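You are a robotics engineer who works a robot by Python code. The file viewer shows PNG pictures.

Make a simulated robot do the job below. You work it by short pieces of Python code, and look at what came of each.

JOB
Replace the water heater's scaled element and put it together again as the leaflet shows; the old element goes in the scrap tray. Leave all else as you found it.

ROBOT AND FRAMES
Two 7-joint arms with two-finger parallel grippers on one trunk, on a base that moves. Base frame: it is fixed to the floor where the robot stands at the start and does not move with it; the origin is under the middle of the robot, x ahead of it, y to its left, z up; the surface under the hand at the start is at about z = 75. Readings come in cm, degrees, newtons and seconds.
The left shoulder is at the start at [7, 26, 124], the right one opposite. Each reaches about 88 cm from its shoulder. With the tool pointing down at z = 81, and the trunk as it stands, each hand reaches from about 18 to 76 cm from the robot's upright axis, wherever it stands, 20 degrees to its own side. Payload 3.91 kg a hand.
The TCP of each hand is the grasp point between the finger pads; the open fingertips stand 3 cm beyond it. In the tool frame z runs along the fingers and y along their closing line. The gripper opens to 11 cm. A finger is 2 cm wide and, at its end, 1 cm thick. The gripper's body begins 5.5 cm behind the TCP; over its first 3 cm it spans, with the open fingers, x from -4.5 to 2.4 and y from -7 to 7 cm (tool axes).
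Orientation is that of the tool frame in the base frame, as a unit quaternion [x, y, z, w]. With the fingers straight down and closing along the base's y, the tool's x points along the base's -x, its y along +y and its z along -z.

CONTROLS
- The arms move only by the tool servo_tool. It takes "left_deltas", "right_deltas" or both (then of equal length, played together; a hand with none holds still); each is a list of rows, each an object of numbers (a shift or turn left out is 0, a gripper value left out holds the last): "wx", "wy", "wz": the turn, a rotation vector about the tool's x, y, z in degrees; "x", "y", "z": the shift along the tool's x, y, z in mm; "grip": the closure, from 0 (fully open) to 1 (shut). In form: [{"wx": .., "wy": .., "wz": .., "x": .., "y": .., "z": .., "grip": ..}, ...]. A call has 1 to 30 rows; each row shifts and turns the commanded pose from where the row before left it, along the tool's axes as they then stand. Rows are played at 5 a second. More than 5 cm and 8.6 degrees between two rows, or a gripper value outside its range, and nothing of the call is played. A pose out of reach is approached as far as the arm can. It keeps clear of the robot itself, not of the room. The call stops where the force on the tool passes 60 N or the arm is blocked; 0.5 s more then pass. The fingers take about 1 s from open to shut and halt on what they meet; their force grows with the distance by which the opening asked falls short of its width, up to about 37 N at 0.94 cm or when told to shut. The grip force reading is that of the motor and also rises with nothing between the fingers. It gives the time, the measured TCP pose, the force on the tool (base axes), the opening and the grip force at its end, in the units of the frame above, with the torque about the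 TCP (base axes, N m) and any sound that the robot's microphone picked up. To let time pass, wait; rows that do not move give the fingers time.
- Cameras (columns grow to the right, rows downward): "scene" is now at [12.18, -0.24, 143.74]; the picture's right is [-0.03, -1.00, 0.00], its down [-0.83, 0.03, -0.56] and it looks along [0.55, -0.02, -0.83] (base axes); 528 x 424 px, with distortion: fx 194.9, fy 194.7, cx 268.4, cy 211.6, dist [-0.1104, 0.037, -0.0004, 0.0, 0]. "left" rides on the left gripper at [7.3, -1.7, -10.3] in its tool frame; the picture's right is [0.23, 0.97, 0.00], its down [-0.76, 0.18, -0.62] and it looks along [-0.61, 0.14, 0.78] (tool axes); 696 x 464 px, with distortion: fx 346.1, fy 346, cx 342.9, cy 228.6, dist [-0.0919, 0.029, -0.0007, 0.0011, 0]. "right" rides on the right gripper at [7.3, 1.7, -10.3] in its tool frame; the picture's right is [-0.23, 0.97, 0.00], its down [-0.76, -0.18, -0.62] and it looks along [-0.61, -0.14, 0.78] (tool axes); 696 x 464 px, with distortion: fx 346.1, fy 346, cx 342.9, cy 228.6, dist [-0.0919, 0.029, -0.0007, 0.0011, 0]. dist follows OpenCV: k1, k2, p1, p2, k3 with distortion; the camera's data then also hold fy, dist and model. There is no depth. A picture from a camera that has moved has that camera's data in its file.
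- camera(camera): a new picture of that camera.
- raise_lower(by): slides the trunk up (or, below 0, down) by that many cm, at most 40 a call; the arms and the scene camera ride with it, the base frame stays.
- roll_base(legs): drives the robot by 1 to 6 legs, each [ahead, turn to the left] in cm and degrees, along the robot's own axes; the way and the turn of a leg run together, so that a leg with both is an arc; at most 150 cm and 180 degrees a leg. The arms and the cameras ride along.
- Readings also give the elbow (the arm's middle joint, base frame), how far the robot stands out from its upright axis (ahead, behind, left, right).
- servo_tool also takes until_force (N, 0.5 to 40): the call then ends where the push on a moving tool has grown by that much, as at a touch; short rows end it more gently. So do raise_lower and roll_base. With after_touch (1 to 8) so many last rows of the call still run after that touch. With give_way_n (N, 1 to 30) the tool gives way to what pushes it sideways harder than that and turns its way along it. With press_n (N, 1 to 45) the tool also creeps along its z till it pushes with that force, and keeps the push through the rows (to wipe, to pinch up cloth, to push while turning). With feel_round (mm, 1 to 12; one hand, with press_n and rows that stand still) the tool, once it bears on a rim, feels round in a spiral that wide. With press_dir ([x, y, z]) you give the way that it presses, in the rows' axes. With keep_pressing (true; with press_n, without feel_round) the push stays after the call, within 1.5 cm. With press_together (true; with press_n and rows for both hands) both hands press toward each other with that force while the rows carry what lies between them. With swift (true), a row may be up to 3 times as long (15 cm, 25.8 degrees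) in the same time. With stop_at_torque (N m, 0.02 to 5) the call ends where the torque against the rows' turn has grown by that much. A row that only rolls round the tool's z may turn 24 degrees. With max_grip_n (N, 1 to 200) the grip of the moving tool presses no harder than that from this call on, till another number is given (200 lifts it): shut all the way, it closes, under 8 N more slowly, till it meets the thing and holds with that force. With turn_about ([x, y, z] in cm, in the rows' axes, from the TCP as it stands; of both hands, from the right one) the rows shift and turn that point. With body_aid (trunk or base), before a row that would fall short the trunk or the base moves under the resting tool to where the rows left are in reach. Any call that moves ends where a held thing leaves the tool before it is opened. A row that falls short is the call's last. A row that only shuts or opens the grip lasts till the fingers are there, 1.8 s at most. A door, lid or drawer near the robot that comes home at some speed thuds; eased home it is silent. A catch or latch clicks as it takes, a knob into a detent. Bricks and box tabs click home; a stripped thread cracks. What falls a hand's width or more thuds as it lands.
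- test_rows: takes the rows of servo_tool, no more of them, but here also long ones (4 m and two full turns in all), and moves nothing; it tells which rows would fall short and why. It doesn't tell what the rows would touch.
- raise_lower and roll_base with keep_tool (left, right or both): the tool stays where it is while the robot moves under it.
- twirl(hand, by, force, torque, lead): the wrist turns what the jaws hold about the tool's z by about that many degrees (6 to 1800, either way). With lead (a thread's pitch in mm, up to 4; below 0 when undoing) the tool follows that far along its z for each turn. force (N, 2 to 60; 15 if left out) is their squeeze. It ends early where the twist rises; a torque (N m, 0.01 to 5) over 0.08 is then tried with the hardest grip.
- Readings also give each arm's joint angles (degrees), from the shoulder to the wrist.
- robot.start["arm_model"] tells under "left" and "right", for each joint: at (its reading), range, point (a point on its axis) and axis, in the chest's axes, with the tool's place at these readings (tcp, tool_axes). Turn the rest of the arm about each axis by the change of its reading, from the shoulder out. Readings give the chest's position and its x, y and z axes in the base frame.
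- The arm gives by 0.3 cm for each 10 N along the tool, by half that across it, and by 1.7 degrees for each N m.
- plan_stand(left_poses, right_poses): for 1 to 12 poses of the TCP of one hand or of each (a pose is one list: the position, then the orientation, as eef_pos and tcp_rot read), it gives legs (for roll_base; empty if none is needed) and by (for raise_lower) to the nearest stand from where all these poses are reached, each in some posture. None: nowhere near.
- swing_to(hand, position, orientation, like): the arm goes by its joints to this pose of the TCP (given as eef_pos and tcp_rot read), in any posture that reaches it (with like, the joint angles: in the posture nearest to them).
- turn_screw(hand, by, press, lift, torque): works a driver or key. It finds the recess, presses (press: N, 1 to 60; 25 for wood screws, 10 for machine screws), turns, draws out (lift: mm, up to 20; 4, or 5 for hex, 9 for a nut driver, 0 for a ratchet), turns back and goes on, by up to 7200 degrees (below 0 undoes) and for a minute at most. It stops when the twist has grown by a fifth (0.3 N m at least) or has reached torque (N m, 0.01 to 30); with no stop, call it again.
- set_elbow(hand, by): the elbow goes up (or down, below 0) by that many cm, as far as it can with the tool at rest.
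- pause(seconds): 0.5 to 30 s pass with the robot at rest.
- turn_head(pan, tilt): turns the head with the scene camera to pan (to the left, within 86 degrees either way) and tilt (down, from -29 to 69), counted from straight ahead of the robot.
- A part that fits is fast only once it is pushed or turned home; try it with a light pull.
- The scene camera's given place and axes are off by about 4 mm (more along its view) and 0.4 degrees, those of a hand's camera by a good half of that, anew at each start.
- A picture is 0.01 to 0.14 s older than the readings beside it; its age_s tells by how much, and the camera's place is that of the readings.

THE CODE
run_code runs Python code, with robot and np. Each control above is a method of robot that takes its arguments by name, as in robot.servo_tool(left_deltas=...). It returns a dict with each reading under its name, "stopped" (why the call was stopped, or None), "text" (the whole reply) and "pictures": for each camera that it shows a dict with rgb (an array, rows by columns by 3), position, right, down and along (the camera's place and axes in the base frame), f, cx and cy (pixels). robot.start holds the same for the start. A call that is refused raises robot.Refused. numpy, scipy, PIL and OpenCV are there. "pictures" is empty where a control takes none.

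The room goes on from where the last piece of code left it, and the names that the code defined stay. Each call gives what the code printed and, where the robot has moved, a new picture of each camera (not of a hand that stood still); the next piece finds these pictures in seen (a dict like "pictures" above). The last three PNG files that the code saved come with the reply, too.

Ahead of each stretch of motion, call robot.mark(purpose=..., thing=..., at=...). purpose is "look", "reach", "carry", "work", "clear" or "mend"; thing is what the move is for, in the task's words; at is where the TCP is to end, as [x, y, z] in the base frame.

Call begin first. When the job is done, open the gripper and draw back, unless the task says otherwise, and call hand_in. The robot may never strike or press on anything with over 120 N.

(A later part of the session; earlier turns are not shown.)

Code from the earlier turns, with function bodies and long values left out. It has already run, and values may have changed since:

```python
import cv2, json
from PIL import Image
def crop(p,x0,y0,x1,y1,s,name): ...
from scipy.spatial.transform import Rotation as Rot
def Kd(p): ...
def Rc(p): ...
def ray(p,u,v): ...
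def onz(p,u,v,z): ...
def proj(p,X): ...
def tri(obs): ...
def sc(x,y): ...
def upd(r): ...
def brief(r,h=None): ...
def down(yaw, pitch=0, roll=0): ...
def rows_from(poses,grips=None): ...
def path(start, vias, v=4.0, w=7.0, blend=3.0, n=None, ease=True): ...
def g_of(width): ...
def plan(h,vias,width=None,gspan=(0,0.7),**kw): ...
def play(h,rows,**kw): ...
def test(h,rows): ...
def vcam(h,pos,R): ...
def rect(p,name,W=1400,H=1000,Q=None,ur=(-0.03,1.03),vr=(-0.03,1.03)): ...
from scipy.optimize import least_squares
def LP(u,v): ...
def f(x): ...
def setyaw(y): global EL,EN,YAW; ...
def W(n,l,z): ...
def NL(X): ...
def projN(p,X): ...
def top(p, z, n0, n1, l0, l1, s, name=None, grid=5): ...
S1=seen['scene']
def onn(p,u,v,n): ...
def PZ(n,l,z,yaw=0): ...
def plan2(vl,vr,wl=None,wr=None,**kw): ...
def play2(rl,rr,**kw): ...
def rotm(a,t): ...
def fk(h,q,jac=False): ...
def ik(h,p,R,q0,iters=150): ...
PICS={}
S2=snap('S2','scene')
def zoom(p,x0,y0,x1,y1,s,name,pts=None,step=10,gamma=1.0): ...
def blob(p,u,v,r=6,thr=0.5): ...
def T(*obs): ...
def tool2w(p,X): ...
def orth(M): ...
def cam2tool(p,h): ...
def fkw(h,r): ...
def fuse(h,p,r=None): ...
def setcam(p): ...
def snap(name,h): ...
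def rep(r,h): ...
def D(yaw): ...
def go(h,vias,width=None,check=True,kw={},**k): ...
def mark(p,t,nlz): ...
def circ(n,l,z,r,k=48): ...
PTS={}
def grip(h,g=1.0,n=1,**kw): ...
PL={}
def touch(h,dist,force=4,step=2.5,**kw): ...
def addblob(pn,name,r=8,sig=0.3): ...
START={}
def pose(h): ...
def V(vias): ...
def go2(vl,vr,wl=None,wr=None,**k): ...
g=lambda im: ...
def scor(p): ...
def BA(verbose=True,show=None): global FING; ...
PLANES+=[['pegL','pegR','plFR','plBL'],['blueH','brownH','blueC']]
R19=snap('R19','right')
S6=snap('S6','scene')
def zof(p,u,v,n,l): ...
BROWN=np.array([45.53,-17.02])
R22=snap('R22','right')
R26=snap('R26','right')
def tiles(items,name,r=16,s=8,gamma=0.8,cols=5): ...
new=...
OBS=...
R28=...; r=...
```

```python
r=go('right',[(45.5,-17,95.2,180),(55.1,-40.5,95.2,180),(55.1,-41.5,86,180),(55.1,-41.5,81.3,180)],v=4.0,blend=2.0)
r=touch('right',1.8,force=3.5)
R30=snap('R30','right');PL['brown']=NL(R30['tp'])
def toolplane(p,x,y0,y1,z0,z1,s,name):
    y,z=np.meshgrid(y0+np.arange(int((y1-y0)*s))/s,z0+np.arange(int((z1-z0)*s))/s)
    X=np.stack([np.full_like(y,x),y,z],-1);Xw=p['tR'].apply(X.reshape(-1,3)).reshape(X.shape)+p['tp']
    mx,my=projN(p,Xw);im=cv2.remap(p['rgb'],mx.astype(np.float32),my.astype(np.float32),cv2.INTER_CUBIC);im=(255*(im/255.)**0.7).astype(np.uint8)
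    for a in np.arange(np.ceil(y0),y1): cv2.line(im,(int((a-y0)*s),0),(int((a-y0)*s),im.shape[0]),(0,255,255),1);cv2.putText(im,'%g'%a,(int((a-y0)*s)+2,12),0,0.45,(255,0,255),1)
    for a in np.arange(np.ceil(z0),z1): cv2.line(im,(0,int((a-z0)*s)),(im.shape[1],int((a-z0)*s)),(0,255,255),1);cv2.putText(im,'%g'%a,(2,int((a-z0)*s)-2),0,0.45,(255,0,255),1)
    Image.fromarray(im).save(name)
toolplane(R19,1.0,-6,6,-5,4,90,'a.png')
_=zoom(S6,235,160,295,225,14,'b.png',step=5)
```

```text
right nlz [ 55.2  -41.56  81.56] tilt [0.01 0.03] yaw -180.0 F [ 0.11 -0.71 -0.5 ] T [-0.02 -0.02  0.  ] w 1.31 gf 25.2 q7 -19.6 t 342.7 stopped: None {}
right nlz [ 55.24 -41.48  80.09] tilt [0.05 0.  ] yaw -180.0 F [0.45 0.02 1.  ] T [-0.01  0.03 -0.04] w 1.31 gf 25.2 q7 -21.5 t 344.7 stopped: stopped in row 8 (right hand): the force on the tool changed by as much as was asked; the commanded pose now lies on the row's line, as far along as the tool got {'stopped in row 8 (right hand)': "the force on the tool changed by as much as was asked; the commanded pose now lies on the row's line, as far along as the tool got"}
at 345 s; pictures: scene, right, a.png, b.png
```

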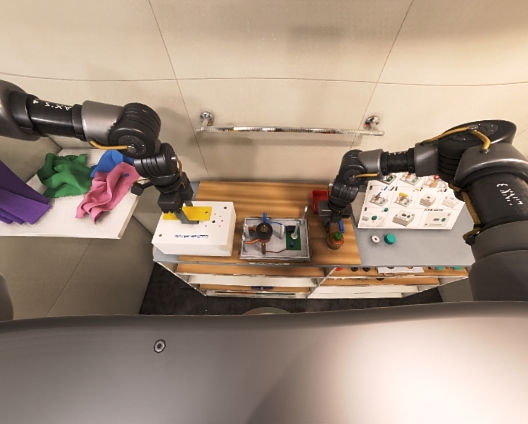

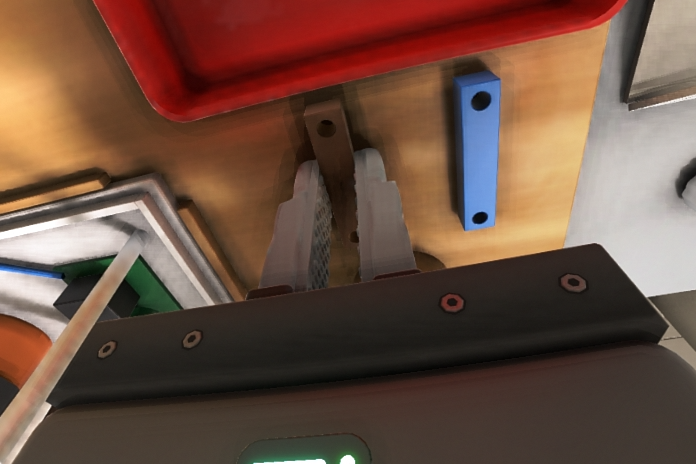

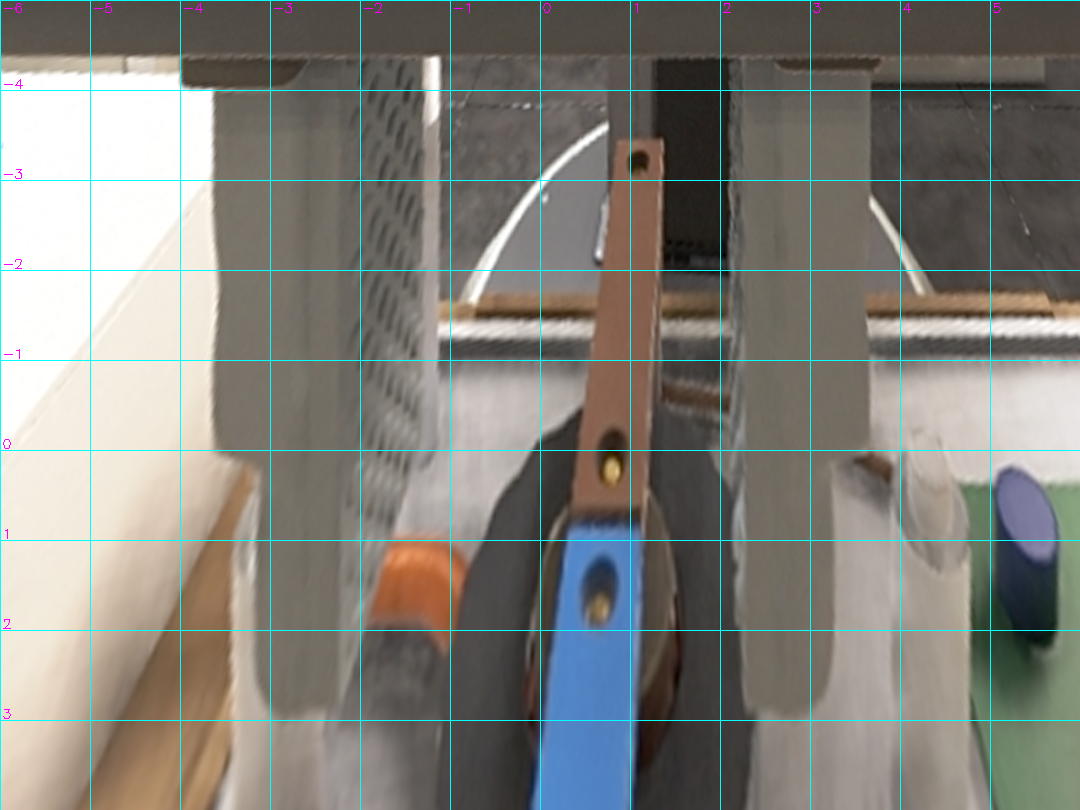

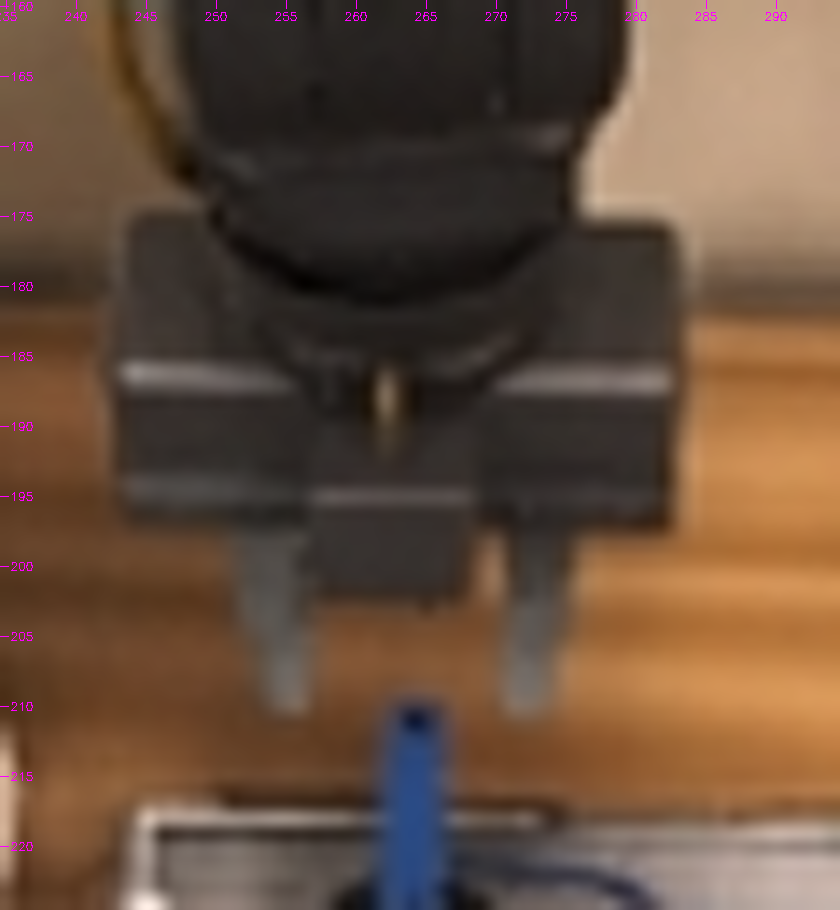

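```python
def toprow(ps,z,n,l,R,s,name,circs=(),gamma=0.6):
    ims=[]
    for p in ps:
        im=top(p,z,n-R,n+R,l-R,l+R,s,grid=0);im=(255*(im/255.)**gamma).astype(np.uint8)
        for rr in circs: cv2.circle(im,(int(R*s),int(R*s)),int(rr*s),(0,255,255),1)
        cv2.drawMarker(im,(int(R*s),int(R*s)),(255,0,255),cv2.MARKER_CROSS,10,1);ims.append(im)
    im=np.hstack(ims)
    if name: Image.fromarray(im).save(name)
    return im
TANK=np.array([48.95,-16.99])
ims=[toprow([R19,R26,R28,R22],z,*TANK,3.6,50,None,(1.4,2.8)) for z in (83.0,83.6,84.2)]
Image.fromarray(np.vstack(ims)).save('a.png')
```

```text
at 345 s; pictures: a.png
```

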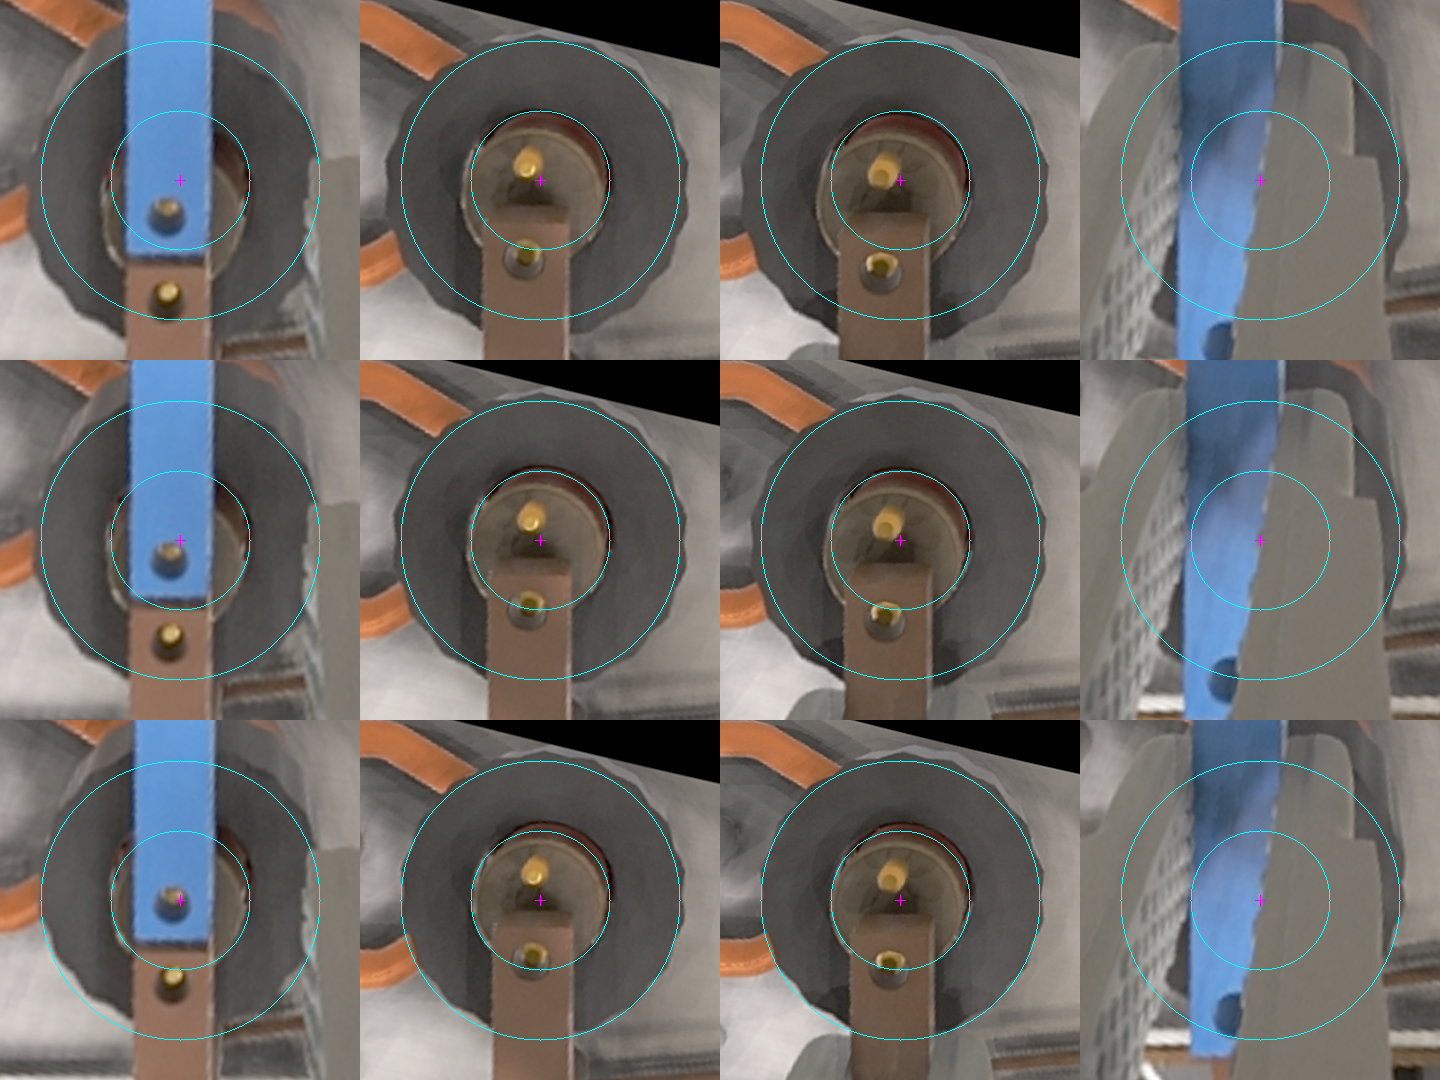

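```python
mark('clear','brown link',(55.2,-41.5,90))
r=play('right',[{'grip':g_of(2.8)}]);R31=snap('R31','right')
mark('reach','black ring nut',(*TANK,85.3))
r=go('right',[(55.2,-41.5,86,180),(54.5,-40,95.5,175),(*TANK,95.5,135),(*TANK,91,135)],width=7.0,gspan=(0.3,0.8),v=4.0,blend=2.0)
R32=snap('R32','right');_=zoom(R32,180,0,520,290,3,'a.png',gamma=0.7,pts=np.r_[proj(R32,[W(*PTS[k]) for k in('pegLt','pegRt','studL','shaft','cap','studR')]),proj(R32,circ(*TANK,83.65,2.9)),proj(R32,circ(*TANK,81.9,2.9))])
```

```text
right nlz [ 49.08 -16.89  91.02] tilt [ 0.03 -0.08] yaw 134.9 F [ 0.   0.  -0.3] T [-0.02  0.04 -0.02] w 6.97 gf 0.0 q7 57.9 t 348.7 stopped: None {}
at 349 s; pictures: scene, right, a.png
```

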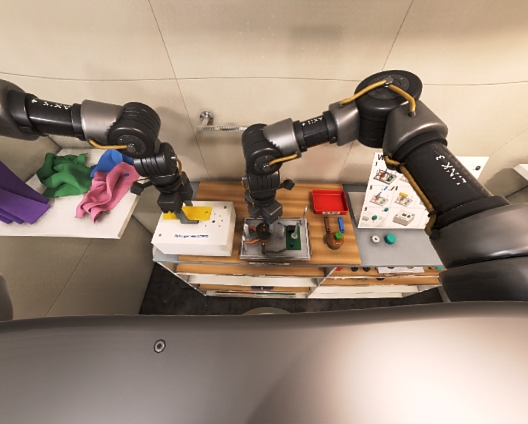

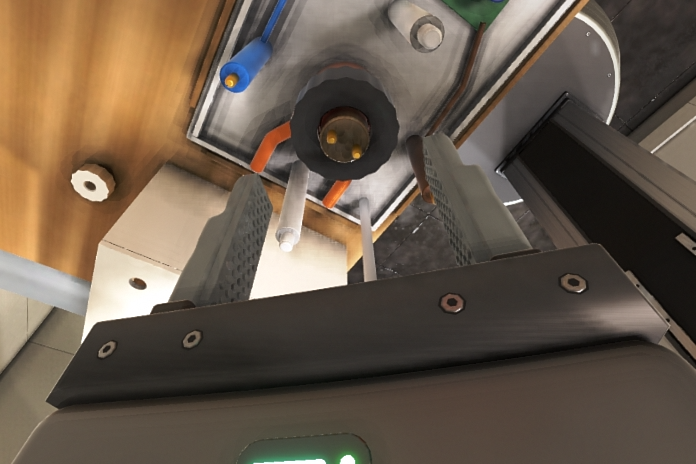

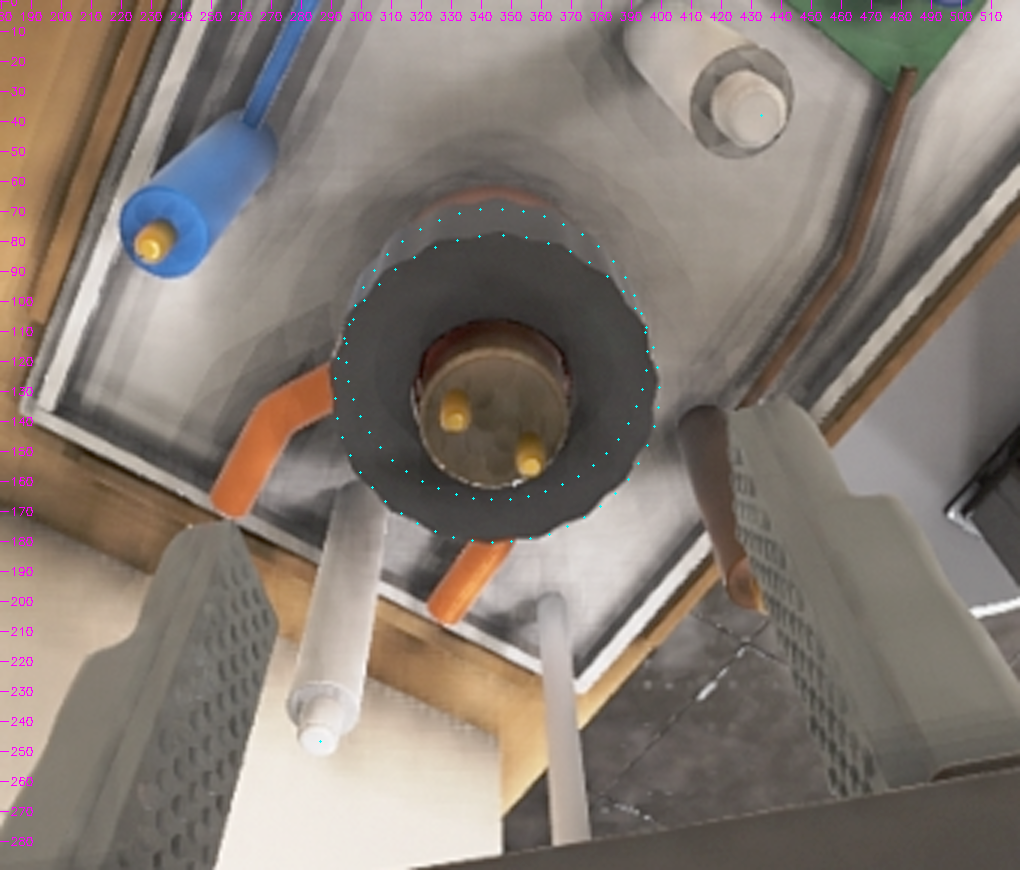

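```python
OBS+=[('R32','pegLt',286.3,247,0.6),('R32','pegRt',431.5,38,0.7),('R32','oldpinB',330.7,139.7,0.5),('R26','oldpinB',319.7,63.3,0.5),('R28','oldpinB',314.3,86.5,0.5),('R29','oldpinB',312.7,65,0.5),('R28','brownH2',325.5,127.5,0.5),('R32','oldpinF',356.7,155.2,0.5),('R32','bluepin',229.7,82.3,0.5)]
PLANES.append(['oldpinB','oldpinF','bluepin'])
BA(False,show=['oldpinB','oldpinF','bluepin','R32','R28','R29'])
START['right']=R32
r=go('right',[(*TANK,85.3,135)],v=1.8,kw=dict(until_force=4))
R33=snap('R33','right')
if not r['stopped']:
    mark('work','black ring nut',(*TANK,86))
    r=upd(robot.twirl(hand='right',by=-540,force=25,torque=1.5,lead=-2.0));rep(r,'right')
    R34=snap('R34','right');_=zoom(R33,220,60,470,290,4,'a.png',gamma=0.6);_=zoom(R34,220,60,470,290,4,'b.png',gamma=0.6)
```

```text
rms 0.44 outliers [(('R0', 'studR'), np.float64(2.6))]
oldpinB [ 49.69 -16.98  85.4 ] sdz 0.19
oldpinF [ 48.19 -16.96  85.4 ] sdz 0.19
bluepin [ 55.02 -17.03  85.4 ] sdz 0.19
R32 tp [ 49.02 -16.91  91.03] corr [-0.06 -0.02  0.02]
R28 tp [ 45.62 -17.03  87.78] corr [ 0.05 -0.02  0.  ]
R29 tp [ 45.31 -17.15  89.72] corr [-0.    0.03  0.  ]
right nlz [ 48.92 -17.09  85.47] tilt [-0.03 -0.13] yaw 134.9 F [0.08 0.41 0.1 ] T [0.01 0.02 0.  ] w 6.97 gf 0.1 q7 54.4 t 351.4 stopped: None {}
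right nlz [ 48.77 -16.92  85.76] tilt [-0.24  0.02] yaw -44.8 F [-0.75 -0.43  0.4 ] T [-0.01  0.06  0.02] w 7.36 gf 0.1 q7 -121.0 t 386.8 stopped: None {'left_mean force': [-0.06, 0.25, -0.7], 'right_mean force': [-0.07, -0.23, 0.18], 'fingers rolled': -540.0, 'strokes': 4}
at 387 s; pictures: scene, right, a.png, b.png
```

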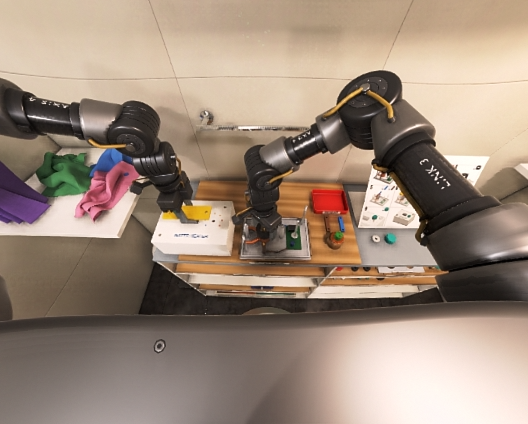

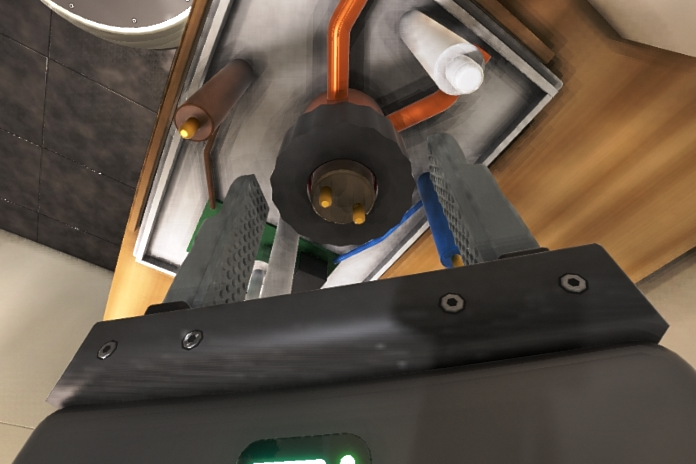

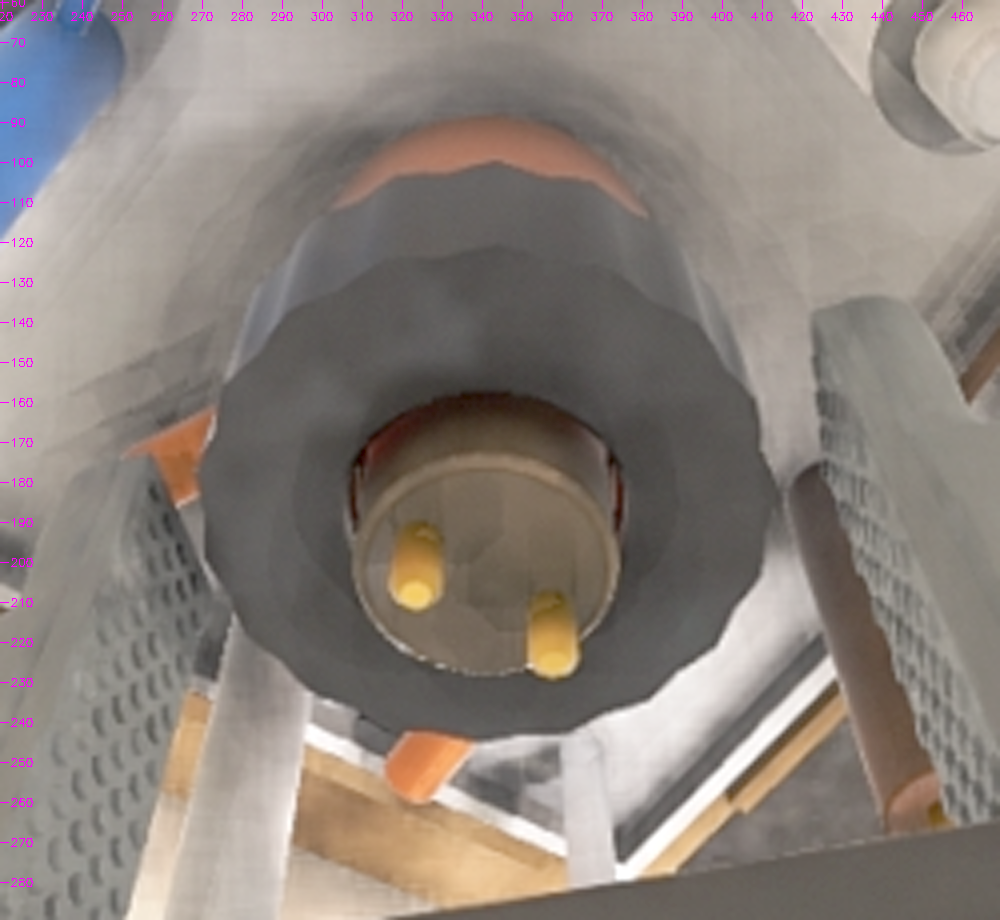

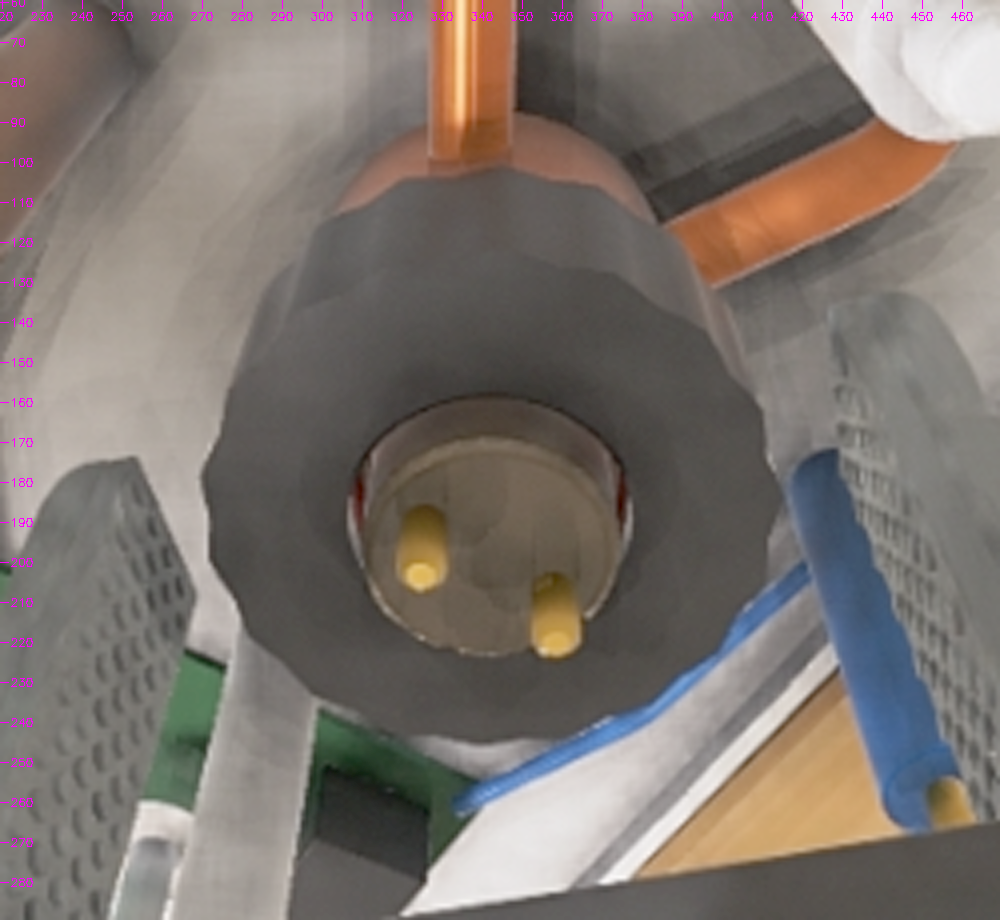

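```python
r=upd(robot.twirl(hand='right',by=-900,force=25,lead=-3.0));rep(r,'right')
R35=snap('R35','right');_=zoom(R35,220,60,470,290,4,'a.png',gamma=0.6)
```

```text
right nlz [ 48.93 -16.9   86.4 ] tilt [-0.01 -0.25] yaw -4.5 F [-0.21 -0.45 -0.2 ] T [ 0.01 -0.04  0.  ] w 5.88 gf 21.8 q7 -160.5 t 403.4 stopped: it has come off its thread and is still held {'fingers rolled': -220.0, 'strokes': 2}
at 403 s; pictures: scene, right, a.png
```

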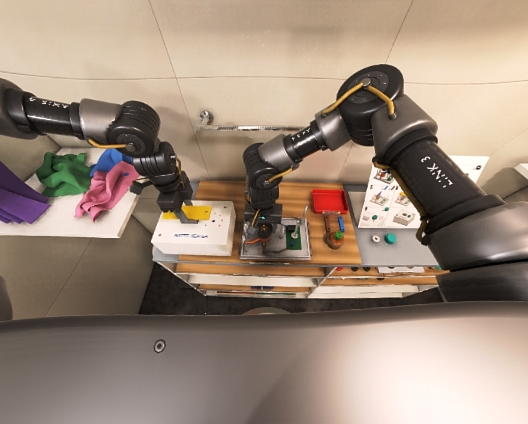

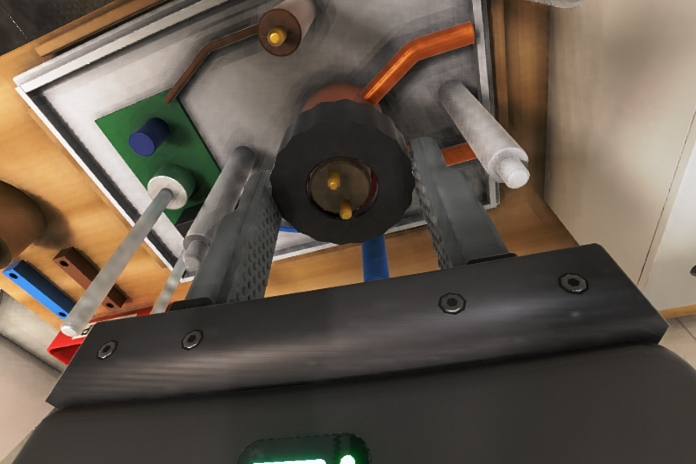

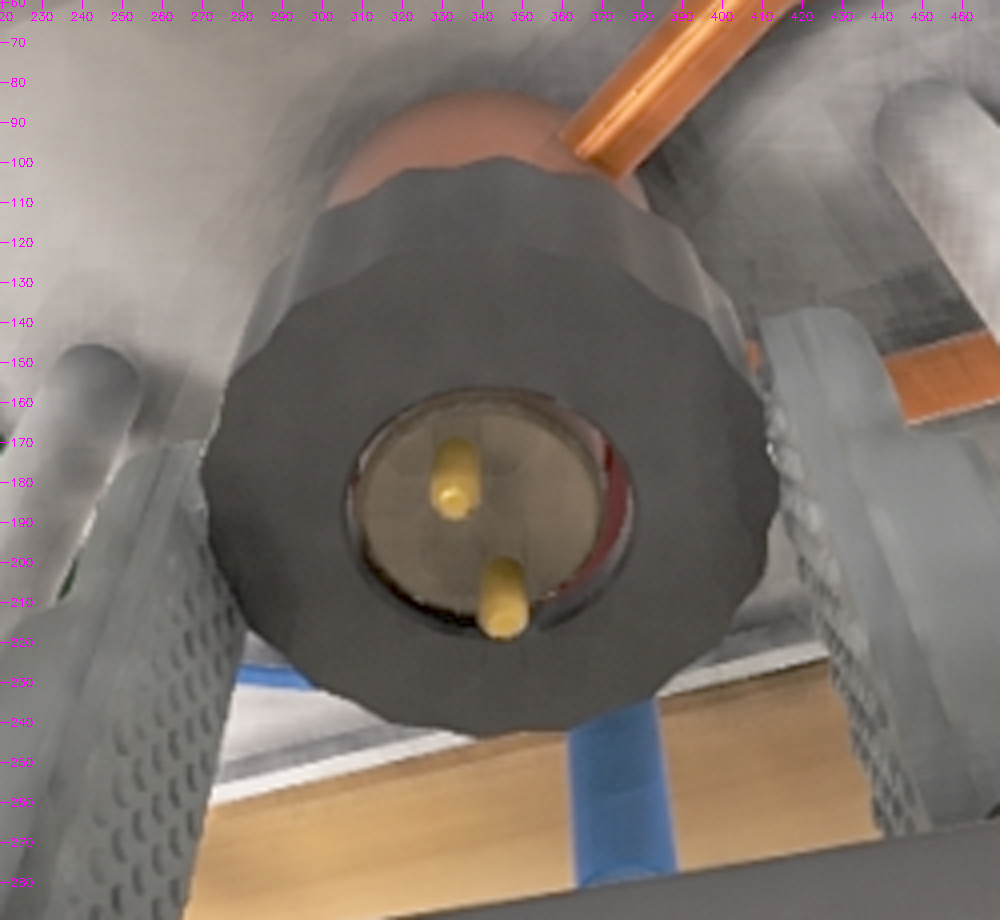

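```python
mark('carry','black ring nut',(44.2,-56.5,78.7))
r=play('right',[{'z':-3},{'z':-5},{'z':-7},{'z':-8},{'z':-8},{'z':-9}],until_force=10);rep(r,'right')
R36=snap('R36','right');_=zoom(R36,220,40,470,290,4,'a.png',gamma=0.6)
```

```text
right nlz [ 48.86 -16.84  90.32] tilt [-0.02 -0.3 ] yaw -4.5 F [ 0.25 -0.66  0.1 ] T [0.   0.01 0.01] w 5.84 gf 29.4 q7 -158.6 t 405.4 stopped: None {}
at 405 s; pictures: scene, right, a.png
```

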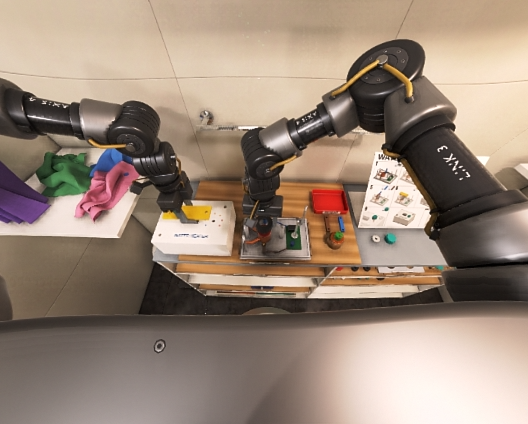

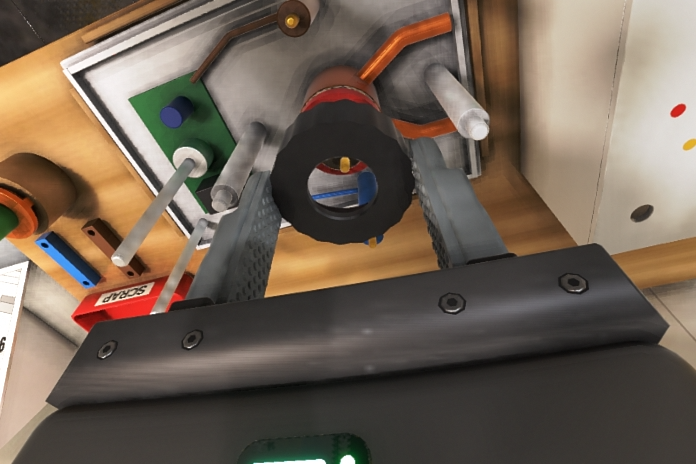

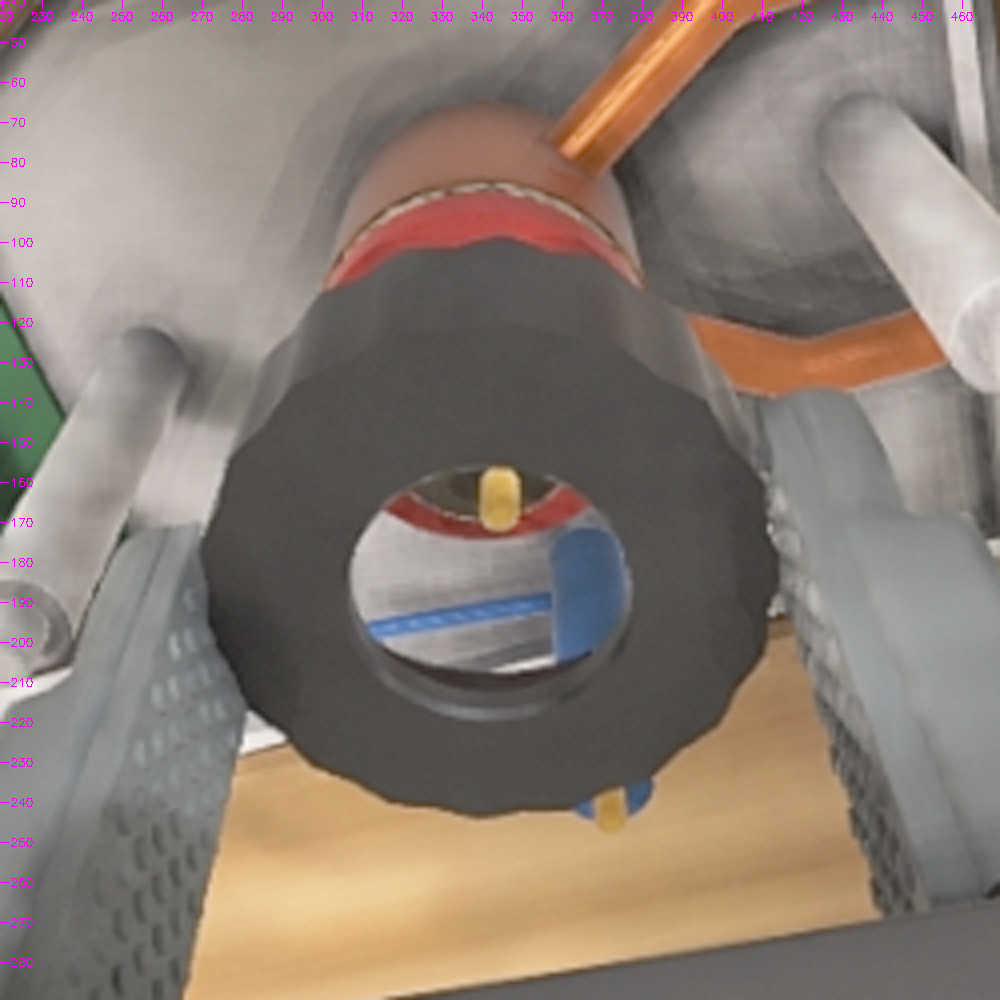

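```python
print('rail end',T((scor(S1),313.5,99),(scor(S2),384,133.5)),'left end',NL(onn(scor(S2),197,130,73.5)))
r=go('right',[(48.9,-16.9,95.8,-15),(46,-36,95.8,-60),(44.2,-55,92,-90),(44.2,-56.5,85,-90),(44.2,-56.5,80.2,-90)],v=4.0,blend=2.0)
r=touch('right',2.2,force=4)
R37=snap('R37','right');PL['ring']=NL(R37['tp'])
```

```text
rail end (array([ 72.25, -56.22, 107.38]), [0.18, 0.18]) left end [ 73.5    5.59 106.71]
right nlz [ 44.22 -56.72  80.35] tilt [ 0.02 -0.32] yaw -89.8 F [-0.15  0.4  -0.3 ] T [-0.01  0.   -0.02] w 5.84 gf 29.5 q7 -124.8 t 409.7 stopped: None {}
right nlz [ 44.24 -56.51  79.09] tilt [-0.03 -0.36] yaw -89.7 F [0.44 0.24 0.1 ] T [0.01 0.03 0.03] w 5.84 gf 29.1 q7 -125.5 t 411.7 stopped: stopped in row 7 (right hand): the force on the tool changed by as much as was asked; the commanded pose now lies on the row's line, as far along as the tool got {'stopped in row 7 (right hand)': "the force on the tool changed by as much as was asked; the commanded pose now lies on the row's line, as far along as the tool got"}
at 412 s; pictures: scene, right
```

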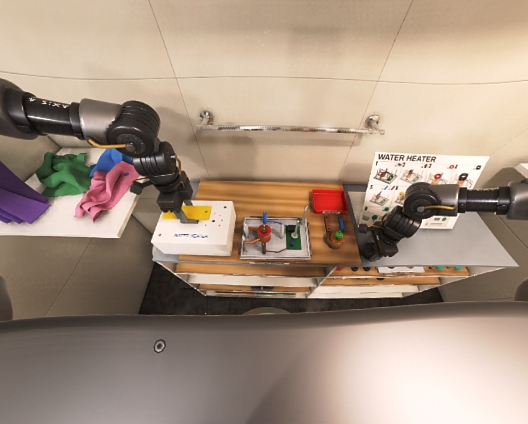

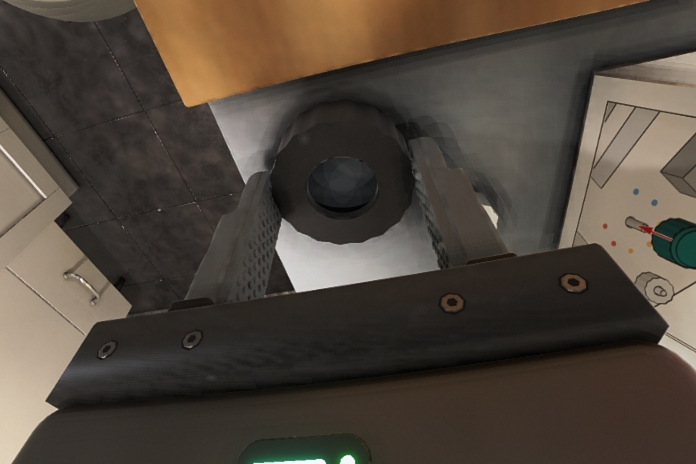

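```python
mark('clear','black ring nut',(44.2,-56.5,88))
r=play('right',[{'grip':g_of(7.0)}]);R38=snap('R38','right')
mark('reach','red seal',(*TANK,85.7))
r=go('right',[(44.2,-56.5,85,-90),(45,-53,95.5,-90),(*TANK,95.5,-90),(*TANK,89,-90)],width=6.0,gspan=(0.3,0.8),v=4.0,blend=2.0)
R39=snap('R39','right');_=zoom(R39,180,0,520,290,3,'a.png',gamma=0.7,pts=np.r_[proj(R39,[W(*PTS[k]) for k in('pegLt','pegRt','studL','shaft','cap','studR','oldpinB','oldpinF','bluepin')])])
_=zoom(R39,270,70,420,220,7,'b.png',gamma=0.7)
```

```text
right nlz [ 48.95 -16.9   88.81] tilt [0.13 0.04] yaw -90.4 F [ 0.05 -0.13  0.  ] T [-0.01  0.    0.02] w 6.09 gf 0.1 q7 -77.0 t 416.5 stopped: None {}
at 417 s; pictures: scene, right, a.png, b.png
```

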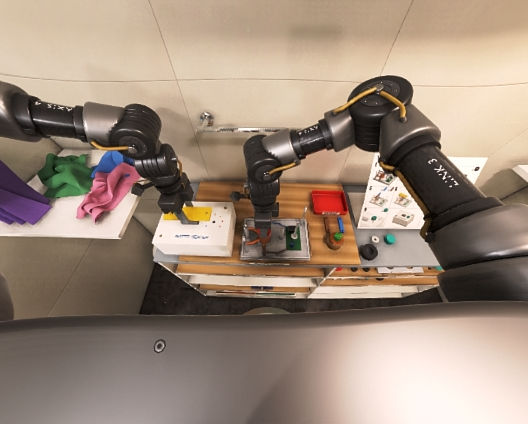

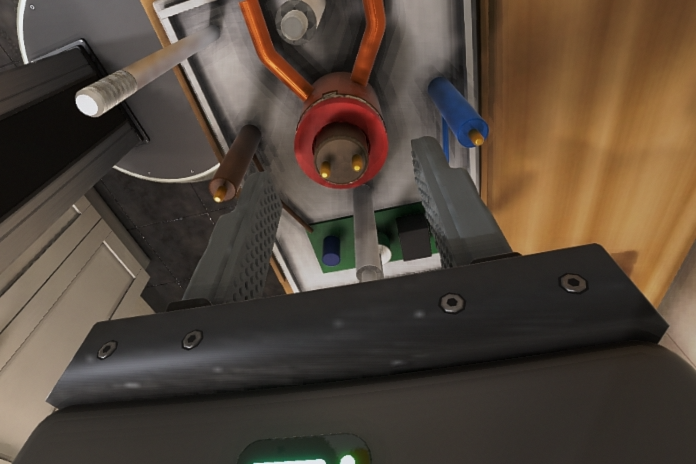

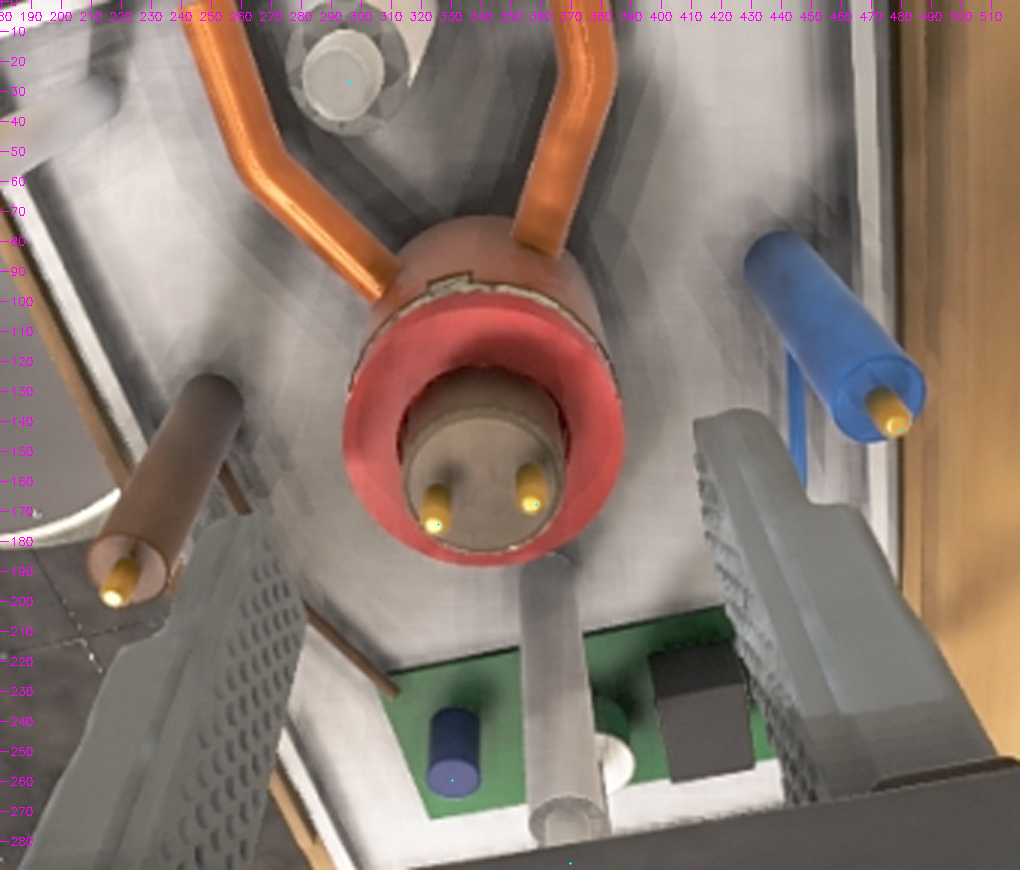

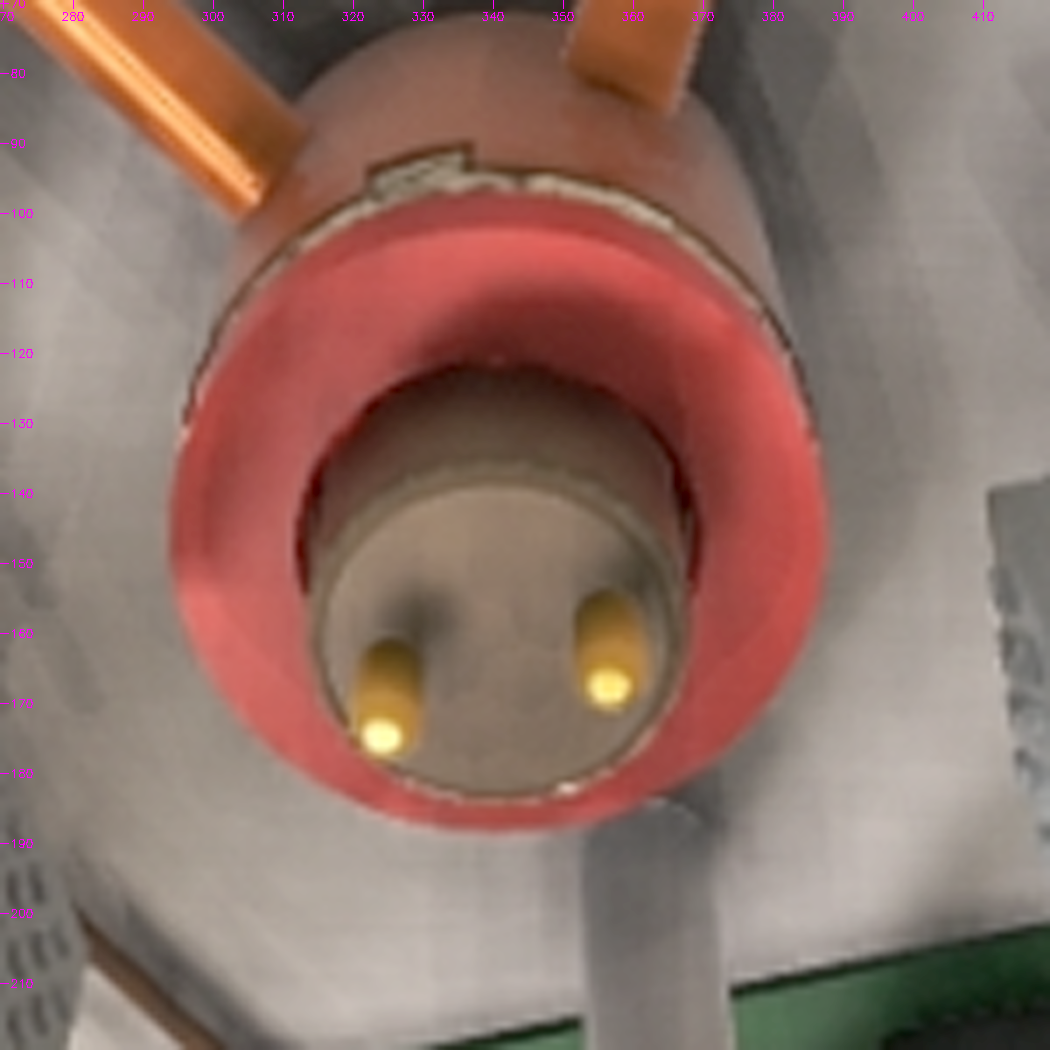

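```python
OBS+=[('R39','pegLt',293,25.5,0.6),('R39','oldpinB',356.5,167.5,0.4),('R39','oldpinF',324,174.7,0.4),('R39','bluepin',478.7,142,0.5),('R39','cap',330.7,259,0.4),('R39','studL',86.5,105,0.7),('R39','brownpin',217.3,199.3,0.5),
 ('R33','oldpinB',323.2,208,0.4),('R33','oldpinF',357.7,225.3,0.5),('R34','oldpinF',324.7,203.3,0.4),('R34','oldpinB',358.5,220,0.5),('R34','brownpin',184.5,133.5,0.7),('R34','pegLt',469,79,0.8),('R35','oldpinF',333,184.5,0.5),('R35','oldpinB',345.3,215.3,0.5),('R35','brownpin',274.5,38,0.7),('R35','pegLt',518,178,0.8)]
PLANES[-1]+=['brownpin']
BA(True,show=['oldpinB','oldpinF','bluepin','brownpin','pegLt','pegRt','studL','R39','R33','R35'])
def fitcirc(p,uv,c=None,r=None,z=None,z0=83):
    # free: those not given
    def un(x):
        x=list(x);cc=c if c is not None else np.array([x.pop(0),x.pop(0)]);rr=r if r is not None else x.pop(0);zz=z if z is not None else x.pop(0);return cc,rr,zz
    def f(x):
        cc,rr,zz=un(x);return [np.linalg.norm(NL(onz(p,u,v,zz))[:2]-cc)-rr for u,v in uv]
    m=np.mean([NL(onz(p,u,v,z if z is not None else z0))[:2] for u,v in uv],0)
    x0=([] if c is not None else list(m))+([] if r is not None else [2.])+([] if z is not None else [z0])
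    s=least_squares(f,x0);cc,rr,zz=un(s.x);print('c',np.array(cc),'r %.2f z %.2f'%(rr,zz),'res',np.abs(s.fun).max().round(3));return cc,rr,zz
TANK=(PTS['oldpinB'][:2]+PTS['oldpinF'][:2])/2;print(TANK)
Z=lambda pts,x0,y0,s:[(x0+(a+0.5)/s-0.5,y0+(b+0.5)/s-0.5) for a,b in pts]
_,rs,zs=fitcirc(R39,Z([(170,530),(827,530),(500,831),(490,226),(275,750),(720,745),(330,275),(670,278)],270,70,7),c=TANK)
fitcirc(R39,Z([(490,194),(380,212),(620,215)],270,70,7),c=TANK,r=rs)
fitcirc(R39,Z([(490,170),(620,190),(300,245)],270,70,7),c=TANK,r=rs)
fitcirc(R39,Z([(296,540),(703,530),(497,362),(370,405),(630,405)],270,70,7),c=TANK,z=zs)
fitcirc(R39,Z([(310,630),(686,625),(497,468),(497,800)],270,70,7),c=TANK)
```

```text
rms 0.45 outliers [(('R0', 'studR'), np.float64(2.6))]
mount [ 0.04  0.09  0.03  0.1  -0.13  0.16  0.24  0.07  0.16 -0.2  -0.14 -0.07] finger [0.96 0.09 2.95]
oldpinB [ 49.67 -16.98  85.41] sdz 0.09
oldpinF [ 48.17 -16.98  85.42] sdz 0.09
bluepin [ 55.01 -17.01  85.4 ] sdz 0.09
brownpin [ 42.85 -17.02  85.42] sdz 0.09
pegLt [ 48.94 -10.78  86.86] sdz 0.09
pegRt [ 48.89 -23.19  86.87] sdz 0.09
studL [ 43.18 -10.82  89.75] sdz 0.09
R39 tp [ 49.   -16.94  88.79] corr [ 0.05 -0.04 -0.02]
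R33 tp [ 48.95 -17.1   85.45] corr [ 0.03 -0.01 -0.02]
R35 tp [ 48.94 -16.9   86.38] corr [ 0.01  0.01 -0.02]
[ 48.92 -16.98]
c [ 48.92 -16.98] r 2.33 z 83.11 res 0.028
c [ 48.92 -16.98] r 2.33 z 82.34 res 0.011
c [ 48.92 -16.98] r 2.33 z 81.86 res 0.042
c [ 48.92 -16.98] r 1.43 z 83.11 res 0.041
c [ 48.92 -16.98] r 1.25 z 84.47 res 0.027
at 417 s; pictures: none, as the robot has not moved
```

```python
START['right']=R39
r=go('right',[(*TANK,85.48,-90)],v=1.4,kw=dict(until_force=4))
R40=snap('R40','right')
def locate(p,obs,sig=0.5,rot=True,show=True):
    # refine tool pose of picture p from known points
    X=np.array([W(*PTS[k]) for k,_,_ in obs]);uv=np.array([o[1:] for o in obs],float)
    def ap(d):
        p['tp']=p['tp0']+d[:3];p['tR']=Rot.from_rotvec(d[3:],degrees=True)*p['tR0'];setcam(p)
    def f(d):
        ap(d);return np.r_[((np.array(projN(p,X)).T-uv)/sig).ravel(),d/np.array([.08]*3+[.06]*3)]
    s=least_squares(f,np.zeros(6));f(s.x)
    if show: print('tp',NL(p['tp']),'corr',NL(s.x[:3]),s.x[3:],'res px',(s.fun[:-6]*sig).round(1))
def track(p,ref,name,r=12,search=10):
    # template match of a landmark from a reference picture, warped through its level plane
    n,l,z=PTS[name];d=np.linalg.norm(W(n,l,z)-p['position']);s=2*346/d;R_=r*2/s;Rs=(r+search)*2/s
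    a=top(ref,z,n-R_,n+R_,l-R_,l+R_,s,grid=0);b=top(p,z,n-Rs,n+Rs,l-Rs,l+Rs,s,grid=0)
    m=cv2.matchTemplate(b,a,cv2.TM_CCOEFF_NORMED);_,sc,_,(x,y)=cv2.minMaxLoc(m)
    sub=lambda a,b,c:(a-c)/(2*(a-2*b+c)) if a-2*b+c<0 else 0
    fx=x+(sub(*m[y,x-1:x+2]) if 0<x<m.shape[1]-1 else 0);fy=y+(sub(*m[y-1:y+2,x]) if 0<y<m.shape[0]-1 else 0)
    X=W(n+(Rs-R_)-fy/s,l+(Rs-R_)-fx/s,z);u,v=proj(p,X)[0];return (name,u,v),sc
def autoloc(p,ref,names,r=7,name=None,minsc=0.6):
    ob=[];sc=[]
    for k in names:
        o,s_=track(p,ref,k,r);sc.append(round(s_,2))
        if s_>minsc: ob.append(o)
    print('scores',sc);locate(p,ob)
    if name:
        PICS['_t']=p;tiles([('_t',)+o for o in ob],name)
    return ob
ob=autoloc(R40,R39,['oldpinB','oldpinF','bluepin','brownpin','pegLt'],name='b.png')
_=zoom(R40,220,60,470,290,4,'a.png',gamma=0.7)
```

```text
right nlz [ 48.96 -16.97  85.79] tilt [ 0.11 -0.05] yaw -89.9 F [ 0.39 -1.06  0.8 ] T [ 0.03 -0.03  0.02] w 6.09 gf 0.1 q7 -79.6 t 418.2 stopped: None {}
scores [0.93, 0.9, 0.6, 0.96, 0.51]
tp [ 49.02 -16.94  85.69] corr [ 0.06  0.03 -0.11] [ 0.   -0.01 -0.  ] res px [-0.1  0.  -0.   0.   0.2 -0.2]
at 418 s; pictures: scene, right, b.png, a.png
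```

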